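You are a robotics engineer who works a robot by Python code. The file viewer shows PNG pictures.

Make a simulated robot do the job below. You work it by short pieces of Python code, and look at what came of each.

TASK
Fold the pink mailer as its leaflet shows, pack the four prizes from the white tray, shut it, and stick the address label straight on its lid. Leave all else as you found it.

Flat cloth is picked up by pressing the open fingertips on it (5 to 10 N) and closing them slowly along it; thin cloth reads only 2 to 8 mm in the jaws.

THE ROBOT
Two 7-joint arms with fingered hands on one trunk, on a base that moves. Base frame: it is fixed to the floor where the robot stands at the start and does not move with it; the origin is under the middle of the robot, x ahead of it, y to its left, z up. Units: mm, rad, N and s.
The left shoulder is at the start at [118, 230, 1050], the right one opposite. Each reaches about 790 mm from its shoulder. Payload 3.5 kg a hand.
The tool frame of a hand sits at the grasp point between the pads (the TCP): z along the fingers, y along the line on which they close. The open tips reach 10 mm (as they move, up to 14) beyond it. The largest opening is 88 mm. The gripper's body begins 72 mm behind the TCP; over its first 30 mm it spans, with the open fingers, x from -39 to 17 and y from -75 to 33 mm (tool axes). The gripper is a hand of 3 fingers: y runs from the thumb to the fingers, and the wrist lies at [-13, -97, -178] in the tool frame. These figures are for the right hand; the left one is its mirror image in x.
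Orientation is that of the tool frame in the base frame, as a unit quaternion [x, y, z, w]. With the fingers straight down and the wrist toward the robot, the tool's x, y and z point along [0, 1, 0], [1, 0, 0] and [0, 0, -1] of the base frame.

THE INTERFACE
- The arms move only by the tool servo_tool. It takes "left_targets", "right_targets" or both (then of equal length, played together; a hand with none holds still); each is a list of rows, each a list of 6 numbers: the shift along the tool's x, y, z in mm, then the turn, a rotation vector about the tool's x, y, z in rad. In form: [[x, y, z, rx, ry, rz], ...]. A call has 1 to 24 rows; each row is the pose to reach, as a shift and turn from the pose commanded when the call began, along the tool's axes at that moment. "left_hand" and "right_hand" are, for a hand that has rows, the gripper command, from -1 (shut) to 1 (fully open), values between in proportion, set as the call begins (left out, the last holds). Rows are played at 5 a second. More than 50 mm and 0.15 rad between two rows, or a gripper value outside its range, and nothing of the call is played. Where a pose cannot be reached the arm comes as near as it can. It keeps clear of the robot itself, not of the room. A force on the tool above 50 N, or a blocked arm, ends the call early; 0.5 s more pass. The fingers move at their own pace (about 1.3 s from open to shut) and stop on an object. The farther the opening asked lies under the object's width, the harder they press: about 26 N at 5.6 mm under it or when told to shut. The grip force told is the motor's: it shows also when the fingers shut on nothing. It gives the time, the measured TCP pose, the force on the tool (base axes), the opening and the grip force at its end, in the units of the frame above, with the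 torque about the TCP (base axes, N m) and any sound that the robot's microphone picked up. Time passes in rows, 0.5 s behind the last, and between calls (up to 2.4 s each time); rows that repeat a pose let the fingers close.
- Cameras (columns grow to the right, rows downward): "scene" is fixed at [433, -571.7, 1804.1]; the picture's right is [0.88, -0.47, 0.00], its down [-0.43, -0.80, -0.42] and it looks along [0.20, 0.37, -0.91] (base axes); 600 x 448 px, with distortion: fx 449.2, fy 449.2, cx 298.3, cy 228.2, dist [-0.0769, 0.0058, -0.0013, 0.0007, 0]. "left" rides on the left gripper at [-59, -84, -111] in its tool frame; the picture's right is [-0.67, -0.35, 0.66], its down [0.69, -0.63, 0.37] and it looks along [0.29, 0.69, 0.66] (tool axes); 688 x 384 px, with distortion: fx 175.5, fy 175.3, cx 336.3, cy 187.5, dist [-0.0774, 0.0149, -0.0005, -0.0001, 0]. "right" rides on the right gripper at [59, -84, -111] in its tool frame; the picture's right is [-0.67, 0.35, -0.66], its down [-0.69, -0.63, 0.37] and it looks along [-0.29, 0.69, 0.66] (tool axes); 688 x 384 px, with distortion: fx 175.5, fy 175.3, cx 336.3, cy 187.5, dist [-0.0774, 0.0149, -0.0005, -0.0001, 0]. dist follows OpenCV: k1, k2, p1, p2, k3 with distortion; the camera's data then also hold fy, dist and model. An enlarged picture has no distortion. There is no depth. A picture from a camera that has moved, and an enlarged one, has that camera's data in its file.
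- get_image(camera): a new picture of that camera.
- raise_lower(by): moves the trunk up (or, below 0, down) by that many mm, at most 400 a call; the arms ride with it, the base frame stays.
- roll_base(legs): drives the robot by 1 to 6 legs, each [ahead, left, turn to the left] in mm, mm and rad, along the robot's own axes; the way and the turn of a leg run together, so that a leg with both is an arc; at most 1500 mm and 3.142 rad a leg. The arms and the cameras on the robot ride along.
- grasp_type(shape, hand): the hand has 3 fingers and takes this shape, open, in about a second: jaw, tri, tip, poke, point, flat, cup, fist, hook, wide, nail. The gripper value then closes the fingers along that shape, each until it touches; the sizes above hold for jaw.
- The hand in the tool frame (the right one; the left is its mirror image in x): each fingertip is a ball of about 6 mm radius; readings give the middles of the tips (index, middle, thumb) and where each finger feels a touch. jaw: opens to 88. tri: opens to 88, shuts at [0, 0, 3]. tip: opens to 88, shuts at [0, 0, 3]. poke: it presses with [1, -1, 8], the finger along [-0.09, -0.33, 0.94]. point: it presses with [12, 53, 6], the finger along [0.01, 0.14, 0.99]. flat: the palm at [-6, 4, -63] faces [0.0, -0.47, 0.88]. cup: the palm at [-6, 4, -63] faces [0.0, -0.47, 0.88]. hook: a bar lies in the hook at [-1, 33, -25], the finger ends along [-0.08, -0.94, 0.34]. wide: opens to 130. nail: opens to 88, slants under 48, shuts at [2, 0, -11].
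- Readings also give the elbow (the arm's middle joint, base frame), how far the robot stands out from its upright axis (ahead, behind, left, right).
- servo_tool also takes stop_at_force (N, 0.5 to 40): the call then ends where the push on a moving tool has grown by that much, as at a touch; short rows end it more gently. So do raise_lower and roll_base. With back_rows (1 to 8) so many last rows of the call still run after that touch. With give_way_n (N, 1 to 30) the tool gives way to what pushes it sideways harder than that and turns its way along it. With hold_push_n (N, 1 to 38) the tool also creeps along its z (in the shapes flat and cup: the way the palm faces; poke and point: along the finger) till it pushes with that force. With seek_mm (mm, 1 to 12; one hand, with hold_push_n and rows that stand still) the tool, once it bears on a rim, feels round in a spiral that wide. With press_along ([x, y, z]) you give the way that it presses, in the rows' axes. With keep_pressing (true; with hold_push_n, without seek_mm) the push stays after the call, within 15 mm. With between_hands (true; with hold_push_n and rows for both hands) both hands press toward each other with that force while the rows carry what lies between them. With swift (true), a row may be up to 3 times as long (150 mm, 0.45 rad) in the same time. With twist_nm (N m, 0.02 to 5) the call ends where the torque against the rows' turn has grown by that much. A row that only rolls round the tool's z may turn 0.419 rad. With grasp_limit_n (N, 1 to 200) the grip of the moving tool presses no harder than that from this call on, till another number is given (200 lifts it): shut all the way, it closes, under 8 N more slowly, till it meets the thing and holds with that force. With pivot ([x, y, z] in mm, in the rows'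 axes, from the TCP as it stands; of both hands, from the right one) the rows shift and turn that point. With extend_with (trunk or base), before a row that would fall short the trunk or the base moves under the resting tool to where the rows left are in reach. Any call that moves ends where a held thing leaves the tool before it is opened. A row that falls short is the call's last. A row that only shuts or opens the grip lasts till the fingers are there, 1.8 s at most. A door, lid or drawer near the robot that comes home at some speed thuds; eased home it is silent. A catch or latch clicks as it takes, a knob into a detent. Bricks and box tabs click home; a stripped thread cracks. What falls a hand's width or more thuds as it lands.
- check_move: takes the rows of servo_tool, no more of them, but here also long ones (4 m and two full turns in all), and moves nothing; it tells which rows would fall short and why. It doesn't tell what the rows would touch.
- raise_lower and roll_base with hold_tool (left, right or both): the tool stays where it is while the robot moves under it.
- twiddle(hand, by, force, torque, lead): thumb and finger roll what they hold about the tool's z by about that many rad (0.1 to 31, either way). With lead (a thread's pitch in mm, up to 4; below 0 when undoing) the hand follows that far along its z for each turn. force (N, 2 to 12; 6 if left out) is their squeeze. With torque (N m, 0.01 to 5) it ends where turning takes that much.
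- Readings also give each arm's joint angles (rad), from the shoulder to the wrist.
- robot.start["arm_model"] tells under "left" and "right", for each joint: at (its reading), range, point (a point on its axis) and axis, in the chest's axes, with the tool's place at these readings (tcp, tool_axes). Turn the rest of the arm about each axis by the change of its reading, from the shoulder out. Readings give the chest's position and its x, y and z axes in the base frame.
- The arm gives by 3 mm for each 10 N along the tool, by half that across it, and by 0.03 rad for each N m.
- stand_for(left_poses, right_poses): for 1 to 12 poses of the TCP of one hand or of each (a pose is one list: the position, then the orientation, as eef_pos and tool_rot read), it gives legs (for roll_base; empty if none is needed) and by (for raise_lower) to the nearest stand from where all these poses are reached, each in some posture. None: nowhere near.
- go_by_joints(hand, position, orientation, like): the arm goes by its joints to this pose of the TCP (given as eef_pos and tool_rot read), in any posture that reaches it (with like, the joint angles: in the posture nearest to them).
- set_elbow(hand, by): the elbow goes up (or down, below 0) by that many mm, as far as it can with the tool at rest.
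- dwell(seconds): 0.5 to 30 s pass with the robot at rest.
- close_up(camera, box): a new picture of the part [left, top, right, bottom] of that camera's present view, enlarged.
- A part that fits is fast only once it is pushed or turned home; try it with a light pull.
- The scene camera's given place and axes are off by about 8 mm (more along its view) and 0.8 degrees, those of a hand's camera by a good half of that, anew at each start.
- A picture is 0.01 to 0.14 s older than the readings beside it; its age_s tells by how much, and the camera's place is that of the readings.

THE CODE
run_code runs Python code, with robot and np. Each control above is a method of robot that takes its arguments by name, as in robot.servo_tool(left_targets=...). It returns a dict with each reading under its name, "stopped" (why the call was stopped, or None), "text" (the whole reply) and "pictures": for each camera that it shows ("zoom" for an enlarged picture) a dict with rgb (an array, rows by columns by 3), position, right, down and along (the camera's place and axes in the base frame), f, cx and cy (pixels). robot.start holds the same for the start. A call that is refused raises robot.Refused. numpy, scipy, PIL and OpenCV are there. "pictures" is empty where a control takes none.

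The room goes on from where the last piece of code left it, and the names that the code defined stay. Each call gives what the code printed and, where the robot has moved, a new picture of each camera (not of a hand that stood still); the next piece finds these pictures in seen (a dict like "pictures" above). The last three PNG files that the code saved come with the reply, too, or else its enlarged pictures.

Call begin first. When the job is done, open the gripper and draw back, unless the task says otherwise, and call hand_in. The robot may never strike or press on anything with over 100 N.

Request:
begin()

```text
The code runs in /workdir/runs/start0.
clock: 0.0
left_eef_pos: [467.0, 45.3, 1107.6]
left_tool_rot: [0.707, 0.708, 0.001, 0.001]
left_contact_force: [-0.1, 1.5, 0.0]
left_moment: [-0.01, 0.03, -0.04]
left_finger_gap: 87.7
left_grip_force: 0.1
left_shape: jaw
left_fingertips: [[-4.8, 48.8, 2.3], [8.7, 50.0, 3.0], [0.6, -49.9, 1.1]]
left_joint angles: [2.459, 1.012, -1.299, 1.925, 2.32, -2.005, 2.126]
left_elbow: [329.1, 341.5, 1235.6]
right_eef_pos: [472.5, -301.1, 1106.8]
right_tool_rot: [0.707, 0.707, 0.0, 0.0]
right_contact_force: [-0.5, 0.1, 0.1]
right_moment: [0.0, 0.01, 0.02]
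right_finger_gap: 87.6
right_grip_force: 0.1
right_shape: jaw
right_fingertips: [[4.9, 48.9, 1.9], [-9.6, 50.3, 3.3], [-0.2, -50.0, 1.1]]
right_joint angles: [1.765, 1.693, -0.653, 2.014, -2.161, 2.054, -3.009]
right_elbow: [217.0, -502.3, 1132.3]
trunk travel left (down, up): [-119.0, 335.0]
robot x, y, heading: [-0.2, -2.8, -0.002]
stands out: [536.0, 238.0, 396.0, 569.0]
chest position: [62.6, -2.8, 1031.9]
chest axes: [[0.9555, 0.0003, -0.2949], [0.0, 1.0, 0.0009], [0.2949, -0.0009, 0.9555]]
at 0 s; pictures: scene, right, left
```

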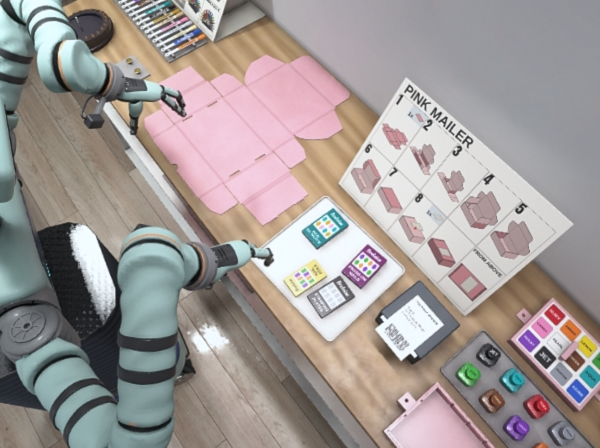

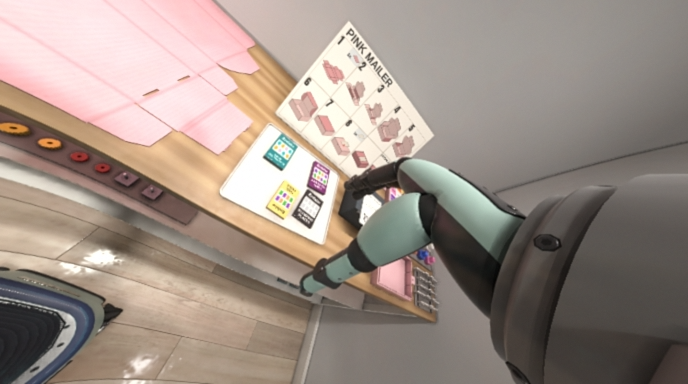

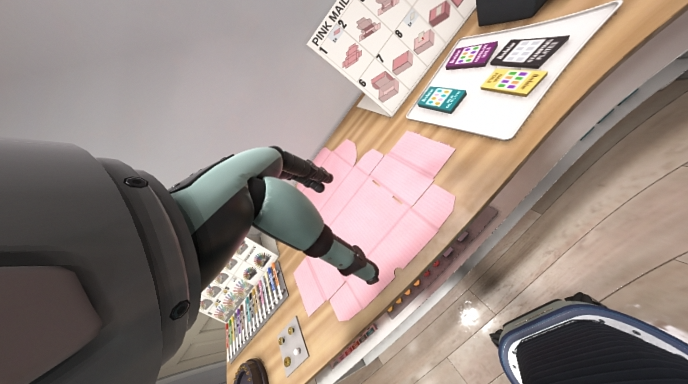

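```python
print(robot.start.keys())
from PIL import Image
r=robot.close_up(camera='scene',box=[335,70,575,320])
print(r['text'])
z=r['pictures']['zoom']; print(z['rgb'].shape, {k:v for k,v in z.items() if k!='rgb'})
Image.fromarray(z['rgb']).save('a.png')
r=robot.close_up(camera='scene',box=[135,45,360,235])
z=r['pictures']['zoom']; Image.fromarray(z['rgb']).save('b.png')
r=robot.close_up(camera='scene',box=[245,190,470,375])
z=r['pictures']['zoom']; Image.fromarray(z['rgb']).save('c.png')
print({k:v for k,v in robot.start['pictures']['scene'].items() if k!='rgb'})
print(robot.start['arm_model'])
```

```text
dict_keys(['stopped', 'text', 'clock', 'left_eef_pos', 'left_tool_rot', 'left_contact_force', 'left_moment', 'left_finger_gap', 'left_grip_force', 'left_shape', 'left_fingertips', 'left_joint angles', 'left_elbow', 'right_eef_pos', 'right_tool_rot', 'right_contact_force', 'right_moment', 'right_finger_gap', 'right_grip_force', 'right_shape', 'right_fingertips', 'right_joint angles', 'right_elbow', 'trunk travel left (down, up)', 'robot x, y, heading', 'stands out', 'chest position', 'chest axes', 'pictures', 'arm_model'])
1.72 times; it has an f, cx and cy of its own
(447, 600, 3) {'position': array([ 433. , -571.7, 1804.1]), 'right': array([ 0.8801, -0.4747,  0.    ]), 'down': array([-0.43  , -0.7972, -0.4236]), 'along': array([ 0.2011,  0.3729, -0.9058]), 'f': 773.9, 'cx': 39.3, 'cy': 282.7, 'age_s': 0.02}
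{'position': array([ 433. , -571.7, 1804.1]), 'right': array([ 0.8801, -0.4747,  0.    ]), 'down': array([-0.43  , -0.7972, -0.4236]), 'along': array([ 0.2011,  0.3729, -0.9058]), 'f': 449.2, 'cx': 298.3, 'cy': 228.2, 'fy': 449.2, 'dist': array([-0.0769,  0.0058, -0.0013,  0.0007,  0.    ]), 'model': 'radial', 'age_s': 0.02}
{'left': {'at': [2.46004, 1.01316, -1.29835, 1.92457, 2.31972, -2.00486, 2.12616], 'range': [[-1.15192, 2.96706], [-0.40143, 2.56563], [-2.56563, 2.56563], [0.03491, 2.51327], [-2.86234, 2.86234], [-2.86234, 2.86234], [-3.00197, 3.00197]], 'point': [[35.8, 174.0, 0.2], [48.2, 230.9, 34.0], [91.0, 271.8, 102.3], [196.2, 341.3, 273.6], [211.9, 253.9, 309.9], [213.9, 61.1, 334.8], [258.6, 61.1, 302.7]], 'axis': [[0.0009, -0.9556, -0.2947], [-0.779, -0.1854, 0.599], [-0.4737, -0.4519, -0.7559], [0.8608, -0.0562, -0.5059], [-0.0105, 0.9917, -0.128], [-0.8355, 0.4559, -0.3069], [-0.8124, 0.0009, 0.5831]], 'slides': [False, False, False, False, False, False, False], 'tcp': [359.4, 48.2, 193.9], 'tool_axes': [[-0.0002, 1.0, -0.0018], [0.9546, 0.0007, 0.2979], [0.2979, -0.0017, -0.9546]]}, 'right': {'at': [1.764, 1.69227, -0.65206, 2.01359, -2.16037, 2.05408, -3.00842], 'range': [[-1.15192, 2.96706], [-0.40143, 2.56563], [-2.56563, 2.56563], [0.03491, 2.51327], [-2.86234, 2.86234], [-2.86234, 2.86234], [-3.00197, 3.00197]], 'point': [[35.7, -172.1, 0.5], [55.1, -232.4, 23.3], [70.7, -316.4, 52.6], [119.6, -501.8, 144.9], [158.2, -454.6, 219.0], [219.4, -312.6, 336.7], [264.0, -312.6, 304.6]], 'axis': [[-0.0014, -0.9551, 0.2964], [0.1956, -0.2909, -0.9365], [0.1727, -0.9299, 0.3249], [-0.886, -0.0025, 0.4636], [0.3148, 0.7308, 0.6056], [0.3391, 0.858, -0.3858], [0.8119, -0.0004, -0.5837]], 'slides': [False, False, False, False, False, False, False], 'tcp': [364.7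, -300.0, 195.7], 'tool_axes': [[0.0001, 1.0, -0.0005], [0.9548, 0.0, 0.2971], [0.2972, -0.0005, -0.9548]]}}
at 0 s; pictures: a.png, b.png, c.png
```

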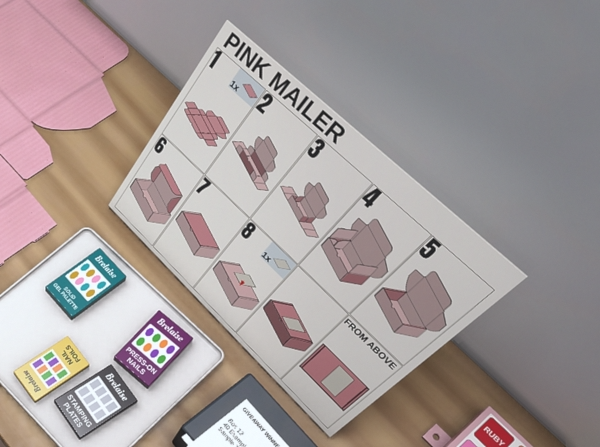

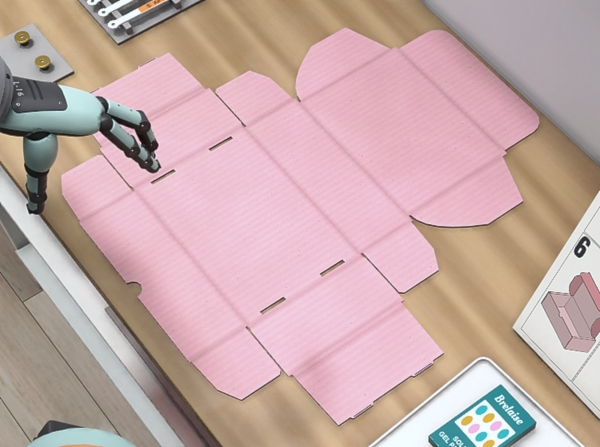

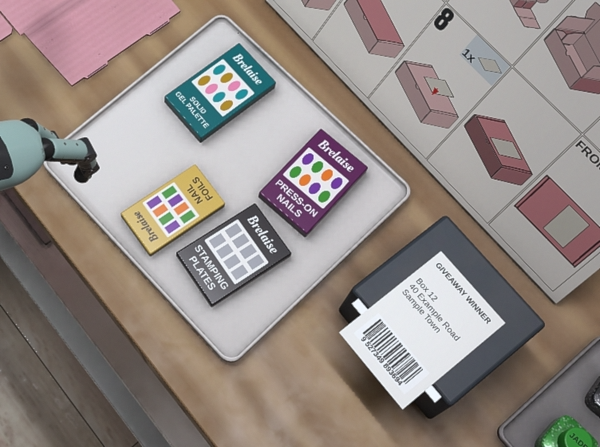

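```python
import cv2
def zoom(cam,box,name=None):
    r=robot.close_up(camera=cam,box=box)
    z=r['pictures']['zoom']
    if name: Image.fromarray(z['rgb']).save(name)
    return z
z1=zoom('scene',[370,90,470,180],'a.png')
z2=zoom('scene',[430,150,550,270],'b.png')
z3=zoom('scene',[340,145,440,240],'c.png')
print(z1['rgb'].shape)
```

```text
(447, 600, 3)
at 0 s; pictures: a.png, b.png, c.png
```

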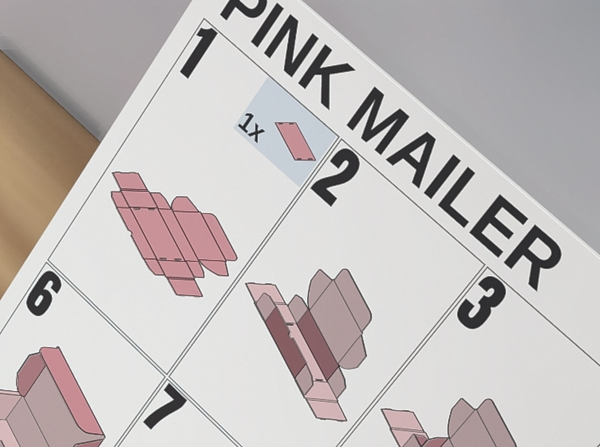

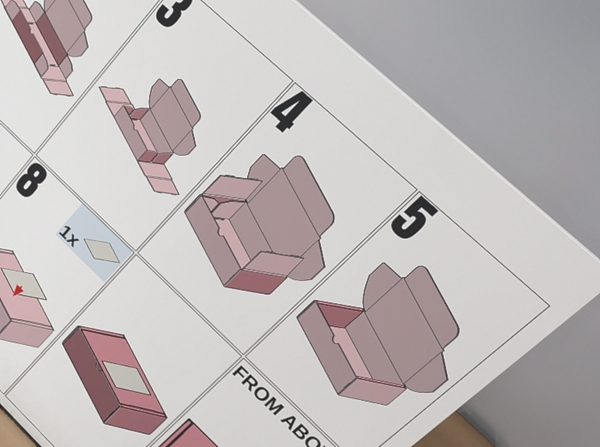

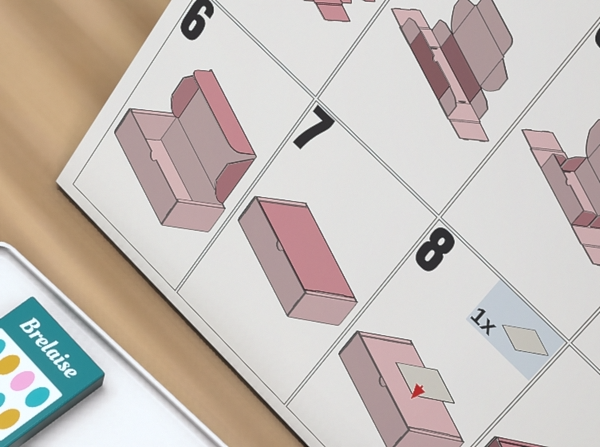

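```python
from scipy.spatial.transform import Rotation as R
np.set_printoptions(precision=2,suppress=True,linewidth=160)
def ray(p,u,v):
    if 'dist' in p and p.get('dist') is not None:
        K=np.array([[p['f'],0,p['cx']],[0,p.get('fy',p['f']),p['cy']],[0,0,1.]])
        xy=cv2.undistortPointsIter(np.array([[[u,v]]],float),K,np.array(p['dist'],float),None,None,(3,100,1e-9))[0,0]
    else:
        xy=((u-p['cx'])/p['f'],(v-p['cy'])/p['f'])
    d=p['right']*xy[0]+p['down']*xy[1]+p['along']
    return np.array(p['position'],float),d/np.linalg.norm(d)
def onz(p,u,v,z):
    o,d=ray(p,u,v); return o+d*(z-o[2])/d[2]
def proj(p,P):
    P=np.asarray(P,float); q=P-p['position']
    zz=q@p['along']; x=(q@p['right'])/zz; y=(q@p['down'])/zz
    if p.get('dist') is not None:
        k1,k2,p1,p2,k3=p['dist']; r2=x*x+y*y; s=1+k1*r2+k2*r2*r2+k3*r2**3
        x,y=x*s+2*p1*x*y+p2*(r2+2*x*x), y*s+p1*(r2+2*y*y)+2*p2*x*y
    return np.stack([p['f']*x+p['cx'],p.get('fy',p['f'])*y+p['cy']],-1)
def tri(obs):
    A=np.zeros((3,3));b=np.zeros(3)
    for o,d in obs:
        M=np.eye(3)-np.outer(d,d);A+=M;b+=M@o
    P=np.linalg.solve(A,b)
    return P,[float(np.linalg.norm(np.cross(P-o,d))) for o,d in obs]
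def mosaic(cam,grid,nx=2,ny=2,pic=None):
    # grid: HxWx3 of world points
    p=pic if pic is not None else robot.get_image(camera=cam)['pictures'][cam]
    H,W=grid.shape[:2]; out=np.zeros((H,W,3),np.uint8)
    h,w=p['rgb'].shape[:2]
    for i in range(ny):
        for j in range(nx):
            sl=(slice(i*H//ny,(i+1)*H//ny),slice(j*W//nx,(j+1)*W//nx))
            g=grid[sl]; uv=proj(p,g)
            box=[max(0,int(uv[...,0].min())-3),max(0,int(uv[...,1].min())-3),min(w,int(uv[...,0].max())+4),min(h,int(uv[...,1].max())+4)]
            if box[2]-box[0]<8 or box[3]-box[1]<8: continue
            z=robot.close_up(camera=cam,box=box)['pictures']['zoom']
            uv=proj(z,g).astype(np.float32)
            out[sl]=cv2.remap(z['rgb'],uv[...,0],uv[...,1],cv2.INTER_CUBIC)
    return out
S=robot.start['pictures']['scene']
cs=[(406,78),(573,223),(465,316),(339,183)]
rs=[ray(S,*c)[1] for c in cs]
# parallelogram: a0*r0 + a2*r2 = a1*r1+a3*r3
A=np.stack([rs[1],-rs[2],rs[3]],1); a=np.linalg.solve(A,rs[0])
Pq=np.array([rs[0],a[0]*rs[1],a[1]*rs[2],a[2]*rs[3]])*1000+S['position']
print(Pq, np.linalg.norm(Pq[1]-Pq[0]),np.linalg.norm(Pq[3]-Pq[0]))
W,H=1800,1150
s,t=np.meshgrid(np.linspace(0,1,W),np.linspace(0,1,H))
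grid=Pq[0]+s[...,None]*(Pq[1]-Pq[0])+t[...,None]*(Pq[3]-Pq[0])
m=mosaic('scene',grid,4,3)
Image.fromarray(m).save('a.png')
```

```text
[[ 949.99  -84.81 1100.08]
 [1018.63 -507.53 1109.67]
 [ 863.35 -536.86  850.73]
 [ 794.71 -114.14  841.13]] 428.3662039278462 303.3538607013715
at 0 s; pictures: a.png
```

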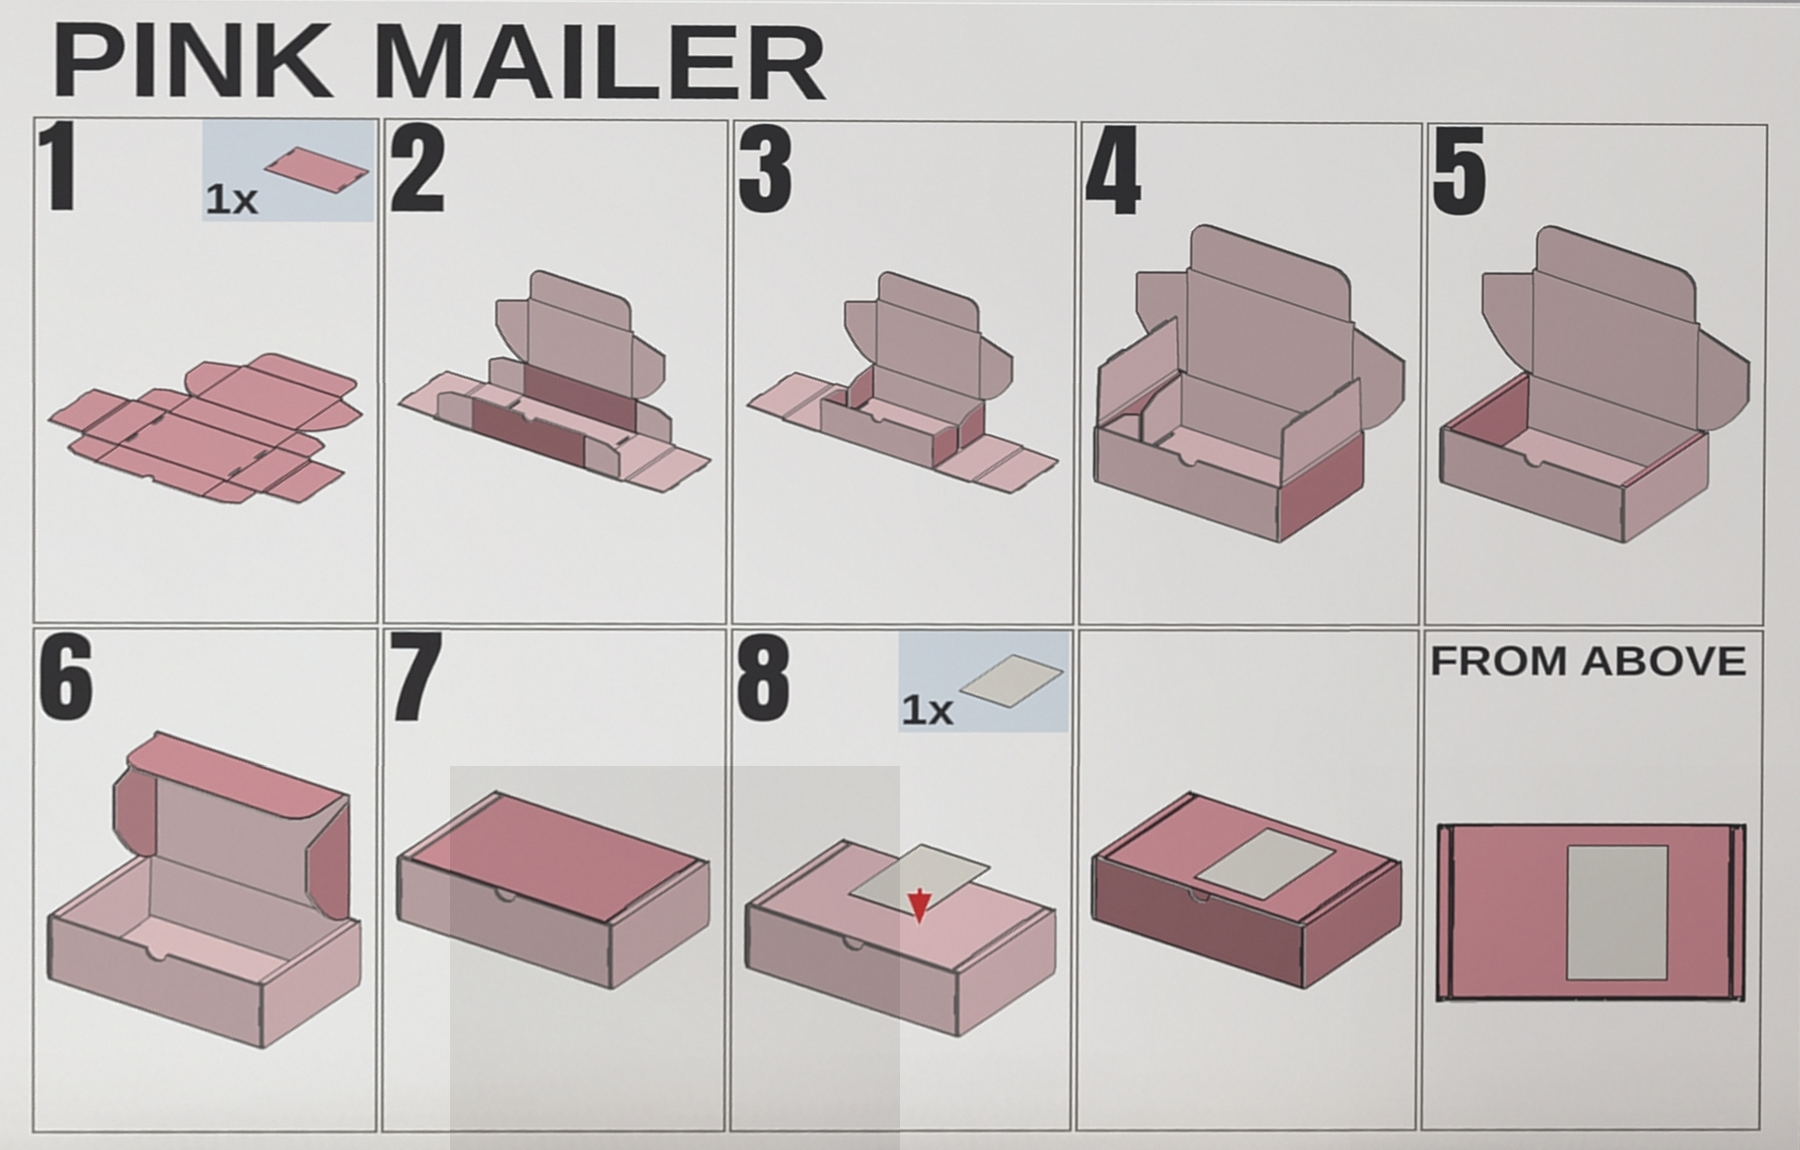

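```python
zl=zoom('left',[330,110,480,230],'a.png')
zr=zoom('right',[100,40,280,170],'b.png')
zs=zoom('scene',[200,130,320,230],'c.png')
```

```text
at 0 s; pictures: a.png, b.png, c.png
```

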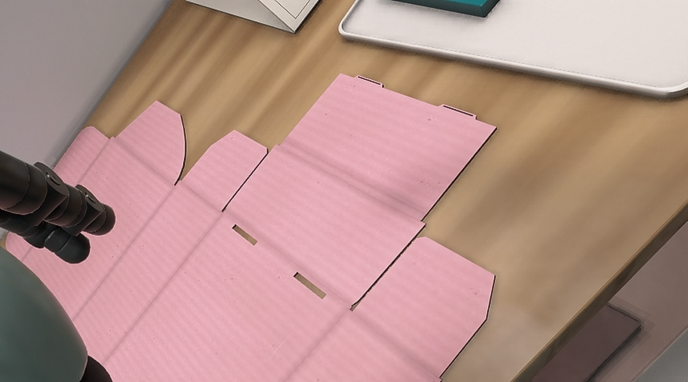

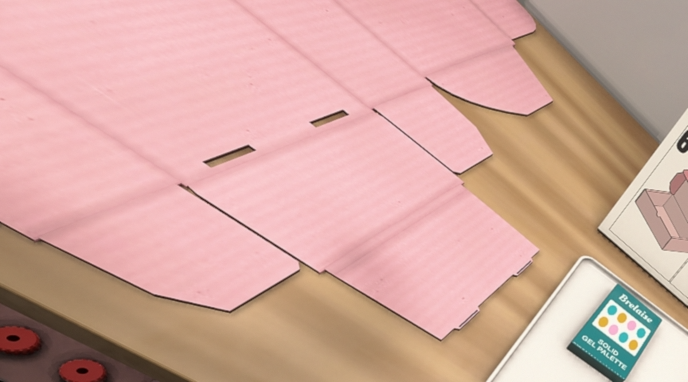

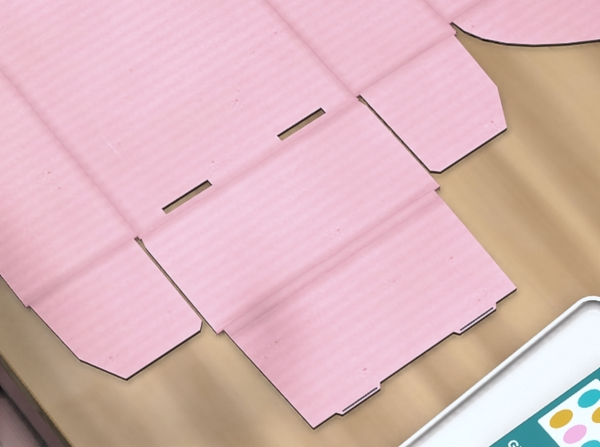

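```python
for l,r_,s in [((245,234),(330,118),(301,124)),((310,285),(229,156),(187,196)),((496,128),(442,339),(314,428)),((339,74),(539,252),(516,290)),((495,276),(230,310),(126,378)),((234,130),(492,155),(507,128))]:
    print(tri([ray(zl,*l),ray(zr,*r_),ray(zs,*s)]), tri([ray(zl,*l),ray(zr,*r_)]))
```

```text
(array([653.43,  32.94, 868.63]), [5.141409544529442, 2.295347962539154, 4.909813867375619]) (array([662.61,  38.08, 860.4 ]), [1.3309104488756214, 1.3309104488754757])
(array([578.55,  20.7 , 867.68]), [5.927460997706442, 2.1947043218656126, 5.749061011774632]) (array([586.11,  25.28, 859.68]), [2.076368632659964, 2.076368632659777])
(array([ 580.35, -134.36,  860.27]), [6.605056169593782, 2.269692602483269, 8.12933527403575]) (array([ 587.84, -132.78,  854.4 ]), [1.6296170451150365, 1.629617045114946])
(array([ 712.15, -111.66,  860.23]), [7.426684638946627, 1.6591591493103535, 6.95733392523169]) (array([ 723.84, -109.47,  851.99]), [2.6930662652725594, 2.6930662652726074])
(array([506.08, -62.62, 862.09]), [6.762486991045996, 2.418954556453359, 8.387364544929758]) (array([512.35, -60.18, 856.29]), [1.913753158337823, 1.9137531583378224])
(array([755.12, -20.26, 863.19]), [5.6373782667003205, 1.5236493426382154, 4.910843926350627]) (array([765.54, -16.49, 856.14]), [2.0424120471468594, 2.0424120471468226])
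at 0 s; pictures: none, as the robot has not moved
```

```python
from PIL import ImageDraw
def topview(cam,x0,x1,y0,y1,z,sc=2,nx=3,ny=2,step=50,name='a.png',pic=None):
    # up = +x, left = +y
    W=int((y1-y0)*sc);H=int((x1-x0)*sc)
    yy,xx=np.meshgrid(y1-(np.arange(W)+.5)/sc,x1-(np.arange(H)+.5)/sc)
    grid=np.stack([xx,yy,np.full_like(xx,z)],-1)
    if pic is not None:
        uv=proj(pic,grid).astype(np.float32); m=cv2.remap(pic['rgb'],uv[...,0],uv[...,1],cv2.INTER_CUBIC)
    else: m=mosaic(cam,grid,nx,ny)
    im=Image.fromarray(m);d=ImageDraw.Draw(im,'RGBA')
    if step:
        for x in range(int(np.ceil(x0/step)*step),int(x1),step):
            v=(x1-x)*sc; d.line([(0,v),(W,v)],fill=(0,0,255,50)); d.text((2,v),str(x),fill=(0,0,160,255))
        for y in range(int(np.ceil(y0/step)*step),int(y1),step):
            u=(y1-y)*sc; d.line([(u,0),(u,H)],fill=(0,0,255,50)); d.text((u+2,2),str(y),fill=(0,0,160,255))
    im.save(name); return m
m=topview('scene',380,1050,-700,600,860,sc=1.4,nx=4,ny=2)
m=topview('scene',440,980,-160,440,860,sc=2.5,nx=3,ny=3,name='b.png')
```

```text
at 0 s; pictures: a.png, b.png
```

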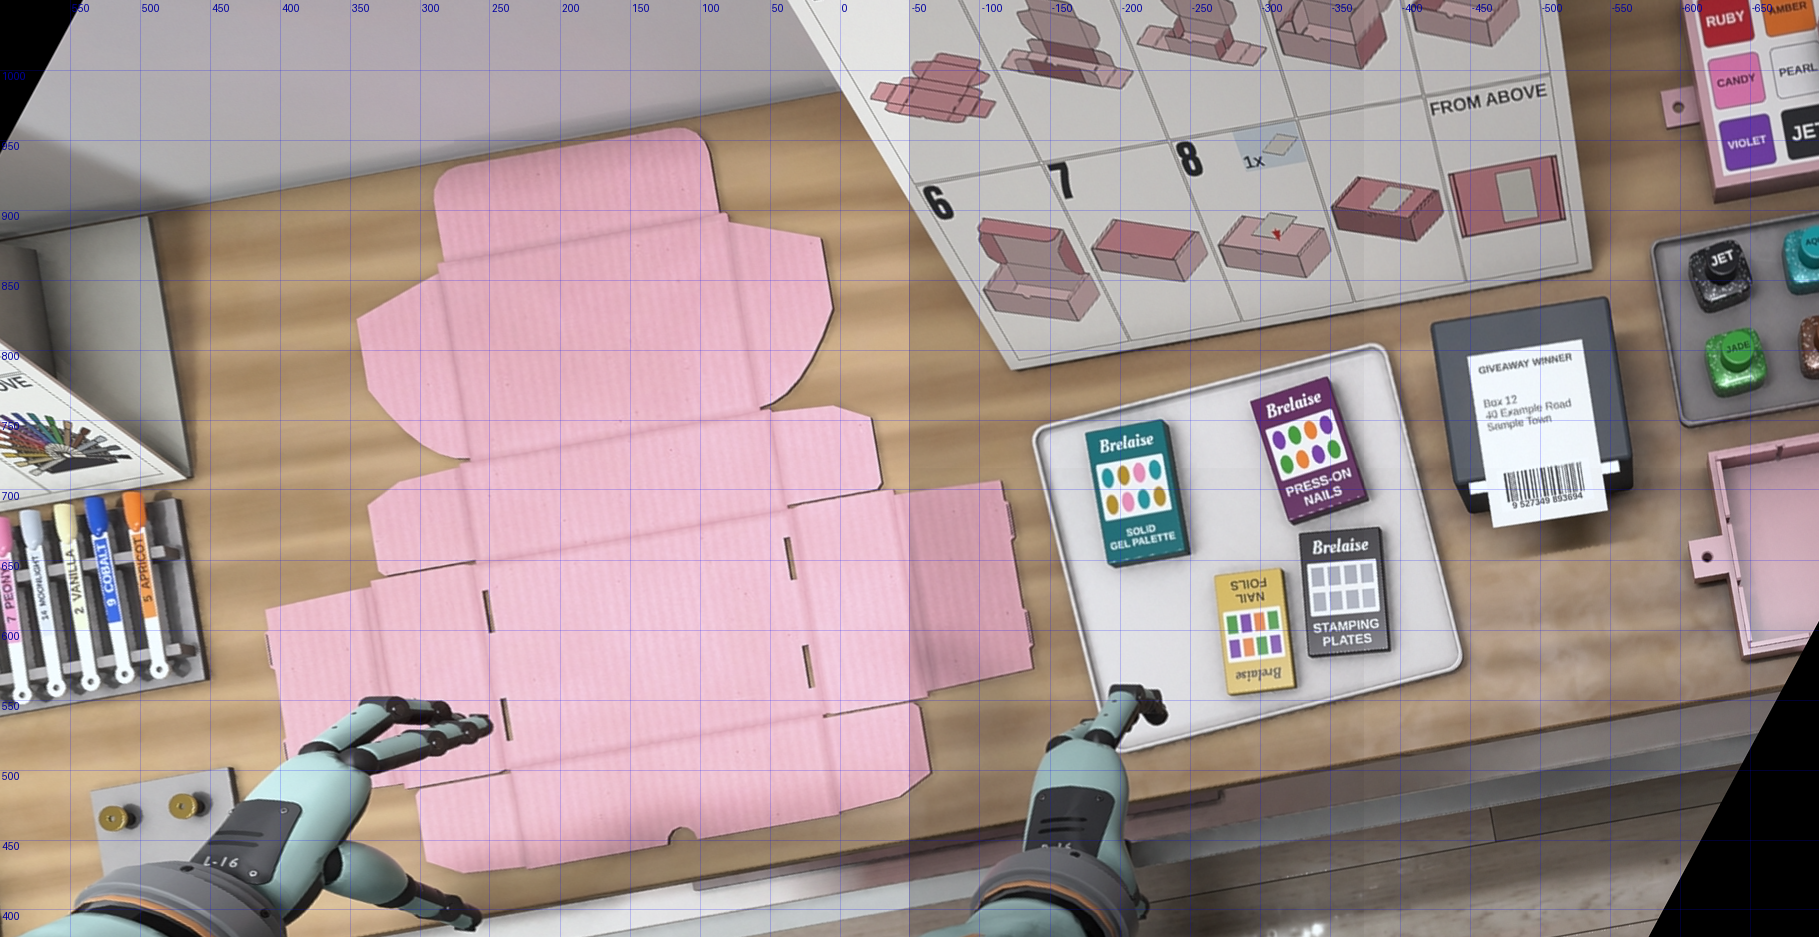

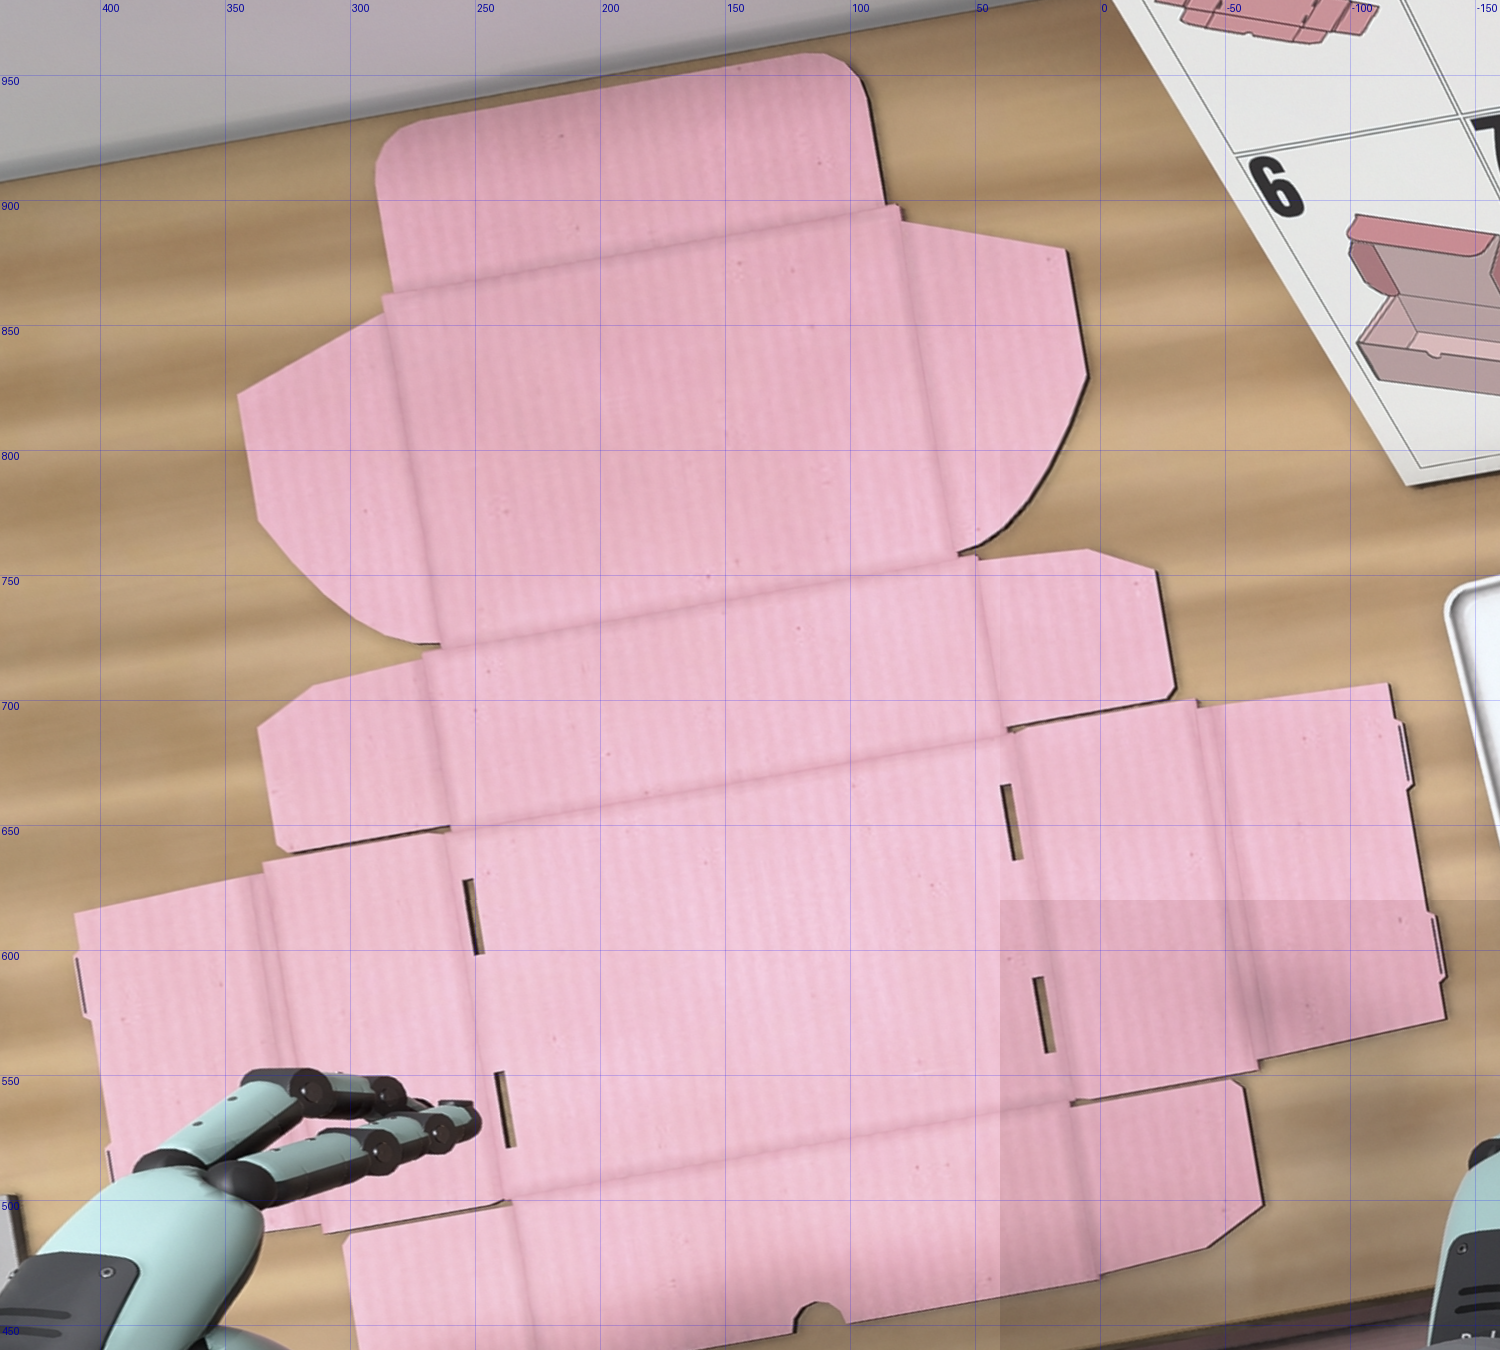

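```python
from scipy.spatial.transform import Slerp
last=dict(robot.start)
cmd={}
def upd(r):
    for k,v in r.items():
        if k!='pictures': last[k]=v
    return r
def P(h): return np.array(last[h+'_eef_pos'],float)
def Q(h): return R.from_quat(last[h+'_tool_rot'])
def sync(h=None):
    for k in ([h] if h else ['left','right']): cmd[k]=(P(k),Q(k))
sync()
r=upd(robot.roll_base(legs=[[0,30,0.168]]))
print(r['text'])
sync()
```

```text
clock: 1.7
left_eef_pos: [449.2, 154.2, 1108.8]
left_tool_rot: [0.644, 0.765, -0.001, -0.001]
left_contact_force: [-0.3, -0.7, -0.2]
left_moment: [0.01, 0.04, 0.01]
left_finger_gap: 87.7
left_grip_force: 0.0
left_shape: jaw
left_fingertips: [[-4.8, 48.8, 2.3], [8.7, 50.0, 3.0], [0.6, -49.9, 1.1]]
left_joint angles: [2.461, 1.012, -1.299, 1.923, 2.323, -2.005, 2.126]
left_elbow: [264.7, 422.4, 1239.0]
right_eef_pos: [514.3, -187.6, 1107.8]
right_tool_rot: [0.644, 0.765, 0.0, -0.001]
right_contact_force: [-0.7, 0.6, -0.8]
right_moment: [0.01, -0.02, -0.01]
right_finger_gap: 87.7
right_grip_force: 0.2
right_shape: jaw
right_fingertips: [[4.9, 48.9, 1.9], [-9.6, 50.3, 3.3], [-0.2, -50.0, 1.1]]
right_joint angles: [1.765, 1.693, -0.653, 2.014, -2.159, 2.056, -3.009]
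right_elbow: [297.2, -429.9, 1134.1]
trunk travel left (down, up): [-119.0, 335.0]
robot x, y, heading: [-7.7, 31.5, 0.17]
stands out: [536.0, 251.0, 396.0, 569.0]
chest position: [57.1, 38.7, 1031.8]
chest axes: [[0.9417, 0.1621, -0.2948], [-0.1694, 0.9856, 0.001], [0.2907, 0.049, 0.9556]]
at 2 s; pictures: scene, right, left
```

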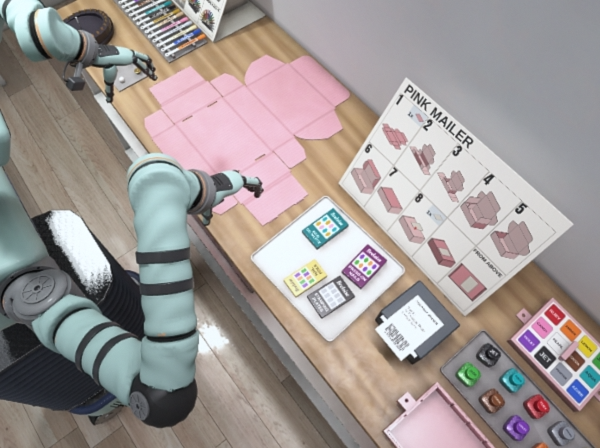

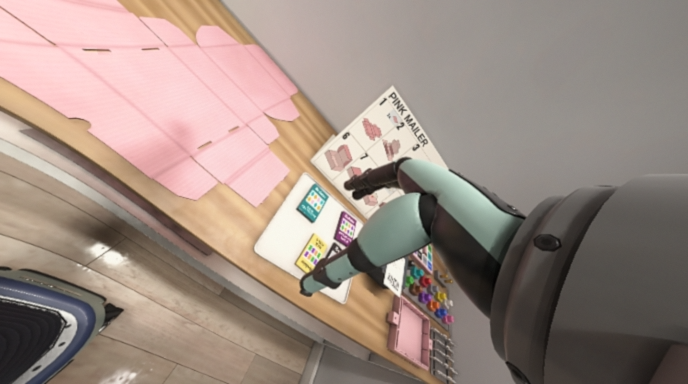

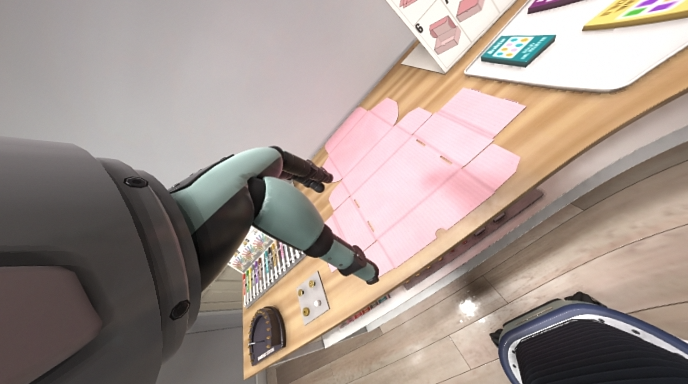

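```python
TH=0.168
RT=R.from_euler('z',TH); MT=RT.as_matrix()   # table -> base
def toT(p): return np.asarray(p,float)@MT
def toB(p): return np.asarray(p,float)@MT.T
def P(h): return toT(last[h+'_eef_pos'])
def Q(h): return RT.inv()*R.from_quat(last[h+'_tool_rot'])
def F(h): return toT(last[h+'_contact_force'])
def tips(h): return P(h)+Q(h).apply(np.array(last[h+'_fingertips']))
sync()
CORR={'scene':(np.zeros(3),np.zeros(3),1.0),'left':(np.zeros(3),np.zeros(3),1.0),'right':(np.zeros(3),np.zeros(3),1.0)}
def fixpic(p,cam,full=None):
    # to the table frame, with the calibration (given in the axes of the full camera)
    q=dict(p); full=full or p
    C=np.stack([full['right'],full['down'],full['along']],1)
    dt,dr,_=CORR[cam]
    Rc=C@R.from_rotvec(dr).as_matrix()@np.linalg.inv(C)
    q['position']=toT(np.array(p['position'])+C@dt)
    for k in ('right','down','along'): q[k]=toT(Rc@p[k])
    q['raw']={k:v for k,v in p.items() if k!='rgb'}; q['cam']=cam
    return q
def img(cam): return fixpic(robot.get_image(camera=cam)['pictures'][cam],cam)
def zoom(cam,box,name=None):
    z=robot.close_up(camera=cam,box=[int(b) for b in box])['pictures']['zoom']
    if name: Image.fromarray(z['rgb']).save(name)
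    return fixpic(z,cam)
def mosaic(cam,grid,nx=2,ny=2):
    p=img(cam)
    H,W=grid.shape[:2]; out=np.zeros((H,W,3),np.uint8)
    h,w=p['rgb'].shape[:2]
    for i in range(ny):
        for j in range(nx):
            sl=(slice(i*H//ny,(i+1)*H//ny),slice(j*W//nx,(j+1)*W//nx))
            g=grid[sl]; uv=proj(p,g)
            box=[max(0,int(uv[...,0].min())-3),max(0,int(uv[...,1].min())-3),min(w,int(uv[...,0].max())+4),min(h,int(uv[...,1].max())+4)]
            if box[2]-box[0]<8 or box[3]-box[1]<8: continue
            z=zoom(cam,box)
            uv=proj(z,g).astype(np.float32)
            out[sl]=cv2.remap(z['rgb'],uv[...,0],uv[...,1],cv2.INTER_CUBIC)
    return out
def look(cam,Pt,half=60,name=None,up=True,scale=1):
    # enlarged picture round a point (half = half width in mm), turned upright
    p=img(cam); Pt=np.asarray(Pt,float)
    d=Pt-p['position']; dist=np.linalg.norm(d); a=d/dist
    upv=np.array([0,0,1.]) if abs(a[2])<0.9 else np.array([1.,0,0])
    if not isinstance(up,bool): upv=np.array(up,float)
    rt=np.cross(a,upv); rt/=np.linalg.norm(rt); dn=np.cross(a,rt)
    W,H=int(800*scale),int(600*scale); f=W/2/(half/dist)
    uu,vv=np.meshgrid((np.arange(W)-W/2)/f,(np.arange(H)-H/2)/f)
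    grid=p['position']+dist*(a+uu[...,None]*rt+vv[...,None]*dn)
    n=2 if (scale>1 or cam!='scene') else 1
    m=mosaic(cam,grid,n,n)
    if name: Image.fromarray(m).save(name)
    return dict(rgb=m,position=p['position'],right=rt,down=dn,along=a,f=f,cx=W/2,cy=H/2)
DOWN=R.from_matrix(np.array([[0,1,0],[1,0,0],[0,0,-1.]]).T)
def ori(yaw=0,pitch=0,roll=0):
    # degrees. yaw about z; pitch>0 fingers swing forward (along tool y); roll>0 fingers swing to the hand's left
    return R.from_euler('z',yaw,degrees=True)*R.from_euler('y',-pitch,degrees=True)*R.from_euler('x',roll,degrees=True)*DOWN
def rowsfor(h,poses):
    p0,q0=cmd[h]
    return [list(map(float,np.r_[q0.inv().apply(np.asarray(p)-p0),(q0.inv()*q).as_rotvec()])) for p,q in poses]
def interp(p0,q0,p1,q1,n):
    rv=(q0.inv()*q1).as_rotvec()
    return [(p0+(np.asarray(p1,float)-p0)*t,q0*R.from_rotvec(rv*t)) for t in np.arange(1,n+1)/n]
def brief(r=None,hs=('left','right')):
    for h in hs:
        print(h,'P',P(h).round(1),'F',F(h).round(1),'gap',last[h+'_finger_gap'],'gf',last[h+'_grip_force'],'err',(P(h)-cmd[h][0]).round(1),'j',np.round(last[h+'_joint angles'],2))
def extra(r):
    std=('clock','left_','right_','trunk travel','robot x','stands out','chest ')
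    out=[l for l in r['text'].split('\n') if l.strip() and (not l.startswith(std) or 'touch' in l or 'feel' in l)]
    if out: print('  >>',' | '.join(out))
def play(L=None,Rr=None,lh=None,rh=None,**kw):
    # L, Rr: lists of absolute (pos, rot) in the table frame
    n=max(len(L or []),len(Rr or []))
    if L: L=L+[L[-1]]*(n-len(L))
    if Rr: Rr=Rr+[Rr[-1]]*(n-len(Rr))
    for i in range(0,n,24):
        a=dict(kw)
        if L:
            a['left_targets']=rowsfor('left',L[i:i+24])
            if lh is not None: a['left_hand']=lh
        if Rr:
            a['right_targets']=rowsfor('right',Rr[i:i+24])
            if rh is not None: a['right_hand']=rh
        r=upd(robot.servo_tool(**a)); extra(r)
        for h,X in (('left',L),('right',Rr)):
            if X:
                tgt=X[i:i+24][-1]
                if r['stopped'] or 'hold_push_n' in kw or np.linalg.norm(P(h)-tgt[0])>8 or np.linalg.norm(F(h))<2.0: sync(h)
                else: cmd[h]=(np.array(tgt[0],float),tgt[1])
        if r['stopped']: print('STOPPED',r['stopped']); break
    return r
def path(h,wps,step=30,rstep=0.11):
    p,q=cmd[h]; out=[]
    for w in wps:
        p1,q1=(w if isinstance(w,tuple) and len(w)==2 else (w,None))
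        p1=p if p1 is None else np.array(p1,float); q1=q if q1 is None else q1
        n=max(1,int(np.ceil(np.linalg.norm(p1-p)/step)),int(np.ceil((q.inv()*q1).magnitude()/rstep)))
        out+=interp(p,q,p1,q1,n); p,q=p1,q1
    return out
def mv(h,wps,step=30,rstep=0.11,g=None,hold=0,**kw):
    X=path(h,wps,step,rstep); X+=[X[-1]]*hold
    return play(L=X,lh=g,**kw) if h=='left' else play(Rr=X,rh=g,**kw)
def chk(h,wps):
    X=[((cmd[h][0] if w[0] is None else np.array(w[0],float)),w[1]) for w in wps]
    r=robot.check_move(**{h+'_targets':rowsfor(h,X)}); print(r['text']); return r
def shape(h,s):
    r=upd(robot.grasp_type(shape=s,hand=h)); extra(r); return r
brief()
print(tips('right'))
p=look('left',P('right')+[-30,0,50],150,'a.png')
```

```text
left P [ 468.7   76.9 1108.8] F [-0.4 -0.6 -0.2] gap 87.7 gf 0.0 err [0. 0. 0.] j [ 2.46  1.01 -1.3   1.92  2.32 -2.    2.13]
right P [ 475.7 -271.  1107.8] F [-0.6  0.7 -0.8] gap 87.7 gf 0.2 err [0. 0. 0.] j [ 1.76  1.69 -0.65  2.01 -2.16  2.06 -3.01]
[[ 524.57 -265.89 1105.84]
 [ 526.02 -280.38 1104.42]
 [ 425.69 -271.32 1106.76]]
at 2 s; pictures: a.png
```

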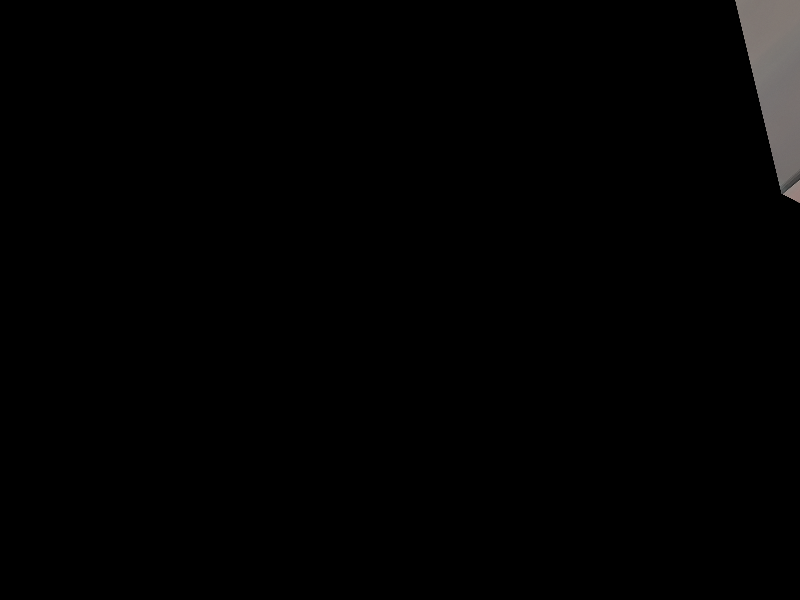

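```python
AM=robot.start['arm_model']
def rotm(a,t):
    K=np.array([[0,-a[2],a[1]],[a[2],0,-a[0]],[-a[1],a[0],0]]); return np.eye(3)+np.sin(t)*K+(1-np.cos(t))*K@K
def chest():
    return toT(last['chest position']), MT.T@np.array(last['chest axes']).T
def fk(h,q,ch=None):
    m=AM[h]; cp,cR=ch or chest()
    Rm=cR.copy(); t=cp.copy(); pts=[];axs=[]
    for i in range(7):
        a=np.array(m['axis'][i]); a=a/np.linalg.norm(a); p=np.array(m['point'][i])
        pts.append(Rm@p+t); axs.append(Rm@a)
        Ri=rotm(a,q[i]-m['at'][i]); t=t+Rm@(p-Ri@p); Rm=Rm@Ri
    return Rm@np.array(m['tcp'])+t, Rm@np.array(m['tool_axes']).T, np.array(pts),np.array(axs)
for h in ('left','right'):
    p,Rm,pts,axs=fk(h,last[h+'_joint angles']); print(h,p,P(h),(R.from_matrix(Rm).inv()*Q(h)).magnitude()); print(pts)
    print('in tool',(pts[4:]-p)@Rm, axs[6]@Rm)
ims=[]
for s in ['nail','poke','point','tip']:
    shape('right',s)
    print(s,last['right_fingertips'],last['right_finger_gap'])
    a=look('scene',P('right')+[-15,0,30],110)['rgb']; b=img('right')['rgb']
    ims.append(np.vstack([cv2.resize(a,(688,516)),b]))
Image.fromarray(np.hstack(ims[:2])).save('a.png');Image.fromarray(np.hstack(ims[2:])).save('b.png')
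```

```text
left [ 462.82   77.23 1111.15] [ 468.66   76.92 1108.8 ] 0.0033822721399897806
[[  96.65  202.7  1021.61]
 [ 118.33  259.62 1050.33]
 [ 179.28  300.5  1103.08]
 [ 330.15  369.94 1235.97]
 [ 356.07  282.57 1265.95]
 [ 365.8    89.76 1288.97]
 [ 398.93   89.87 1245.03]]
in tool [[ 205.54 -106.13 -155.  ]
 [  12.69  -96.91 -177.88]
 [  12.73  -63.8  -133.92]] [ 0.  -0.6 -0.8]
right [ 469.02 -270.6  1110.83] [ 475.69 -270.96 1107.8 ] 0.0020698960210603465
[[  97.41 -143.42 1021.58]
 [ 122.8  -203.68 1037.61]
 [ 146.47 -287.66 1060.95]
 [ 220.67 -473.02 1134.61]
 [ 279.3  -425.74 1194.09]
 [ 372.19 -283.61 1288.61]
 [ 405.24 -283.49 1244.71]]
in tool [[-154.68 -190.01  -83.4 ]
 [ -12.68  -96.84 -177.82]
 [ -12.66  -63.79 -133.91]] [-0.   0.6  0.8]
nail [[-0.2, 49.3, 1.7], [-7.4, -2.7, -35.6], [-0.2, -50.0, 1.1]] 87.9
poke [[1.0, 6.3, 4.6], [-6.6, -2.5, -38.6], [7.9, 0.3, -32.0]] 0.0
point [[12.4, 55.1, -1.0], [-8.1, -6.9, -43.5], [15.9, 27.9, -22.0]] 0.0
tip [[1.1, 48.4, 1.9], [-8.2, -4.1, -39.8], [2.1, -47.7, 2.0]] 82.4
at 7 s; pictures: scene, right, a.png, b.png
```

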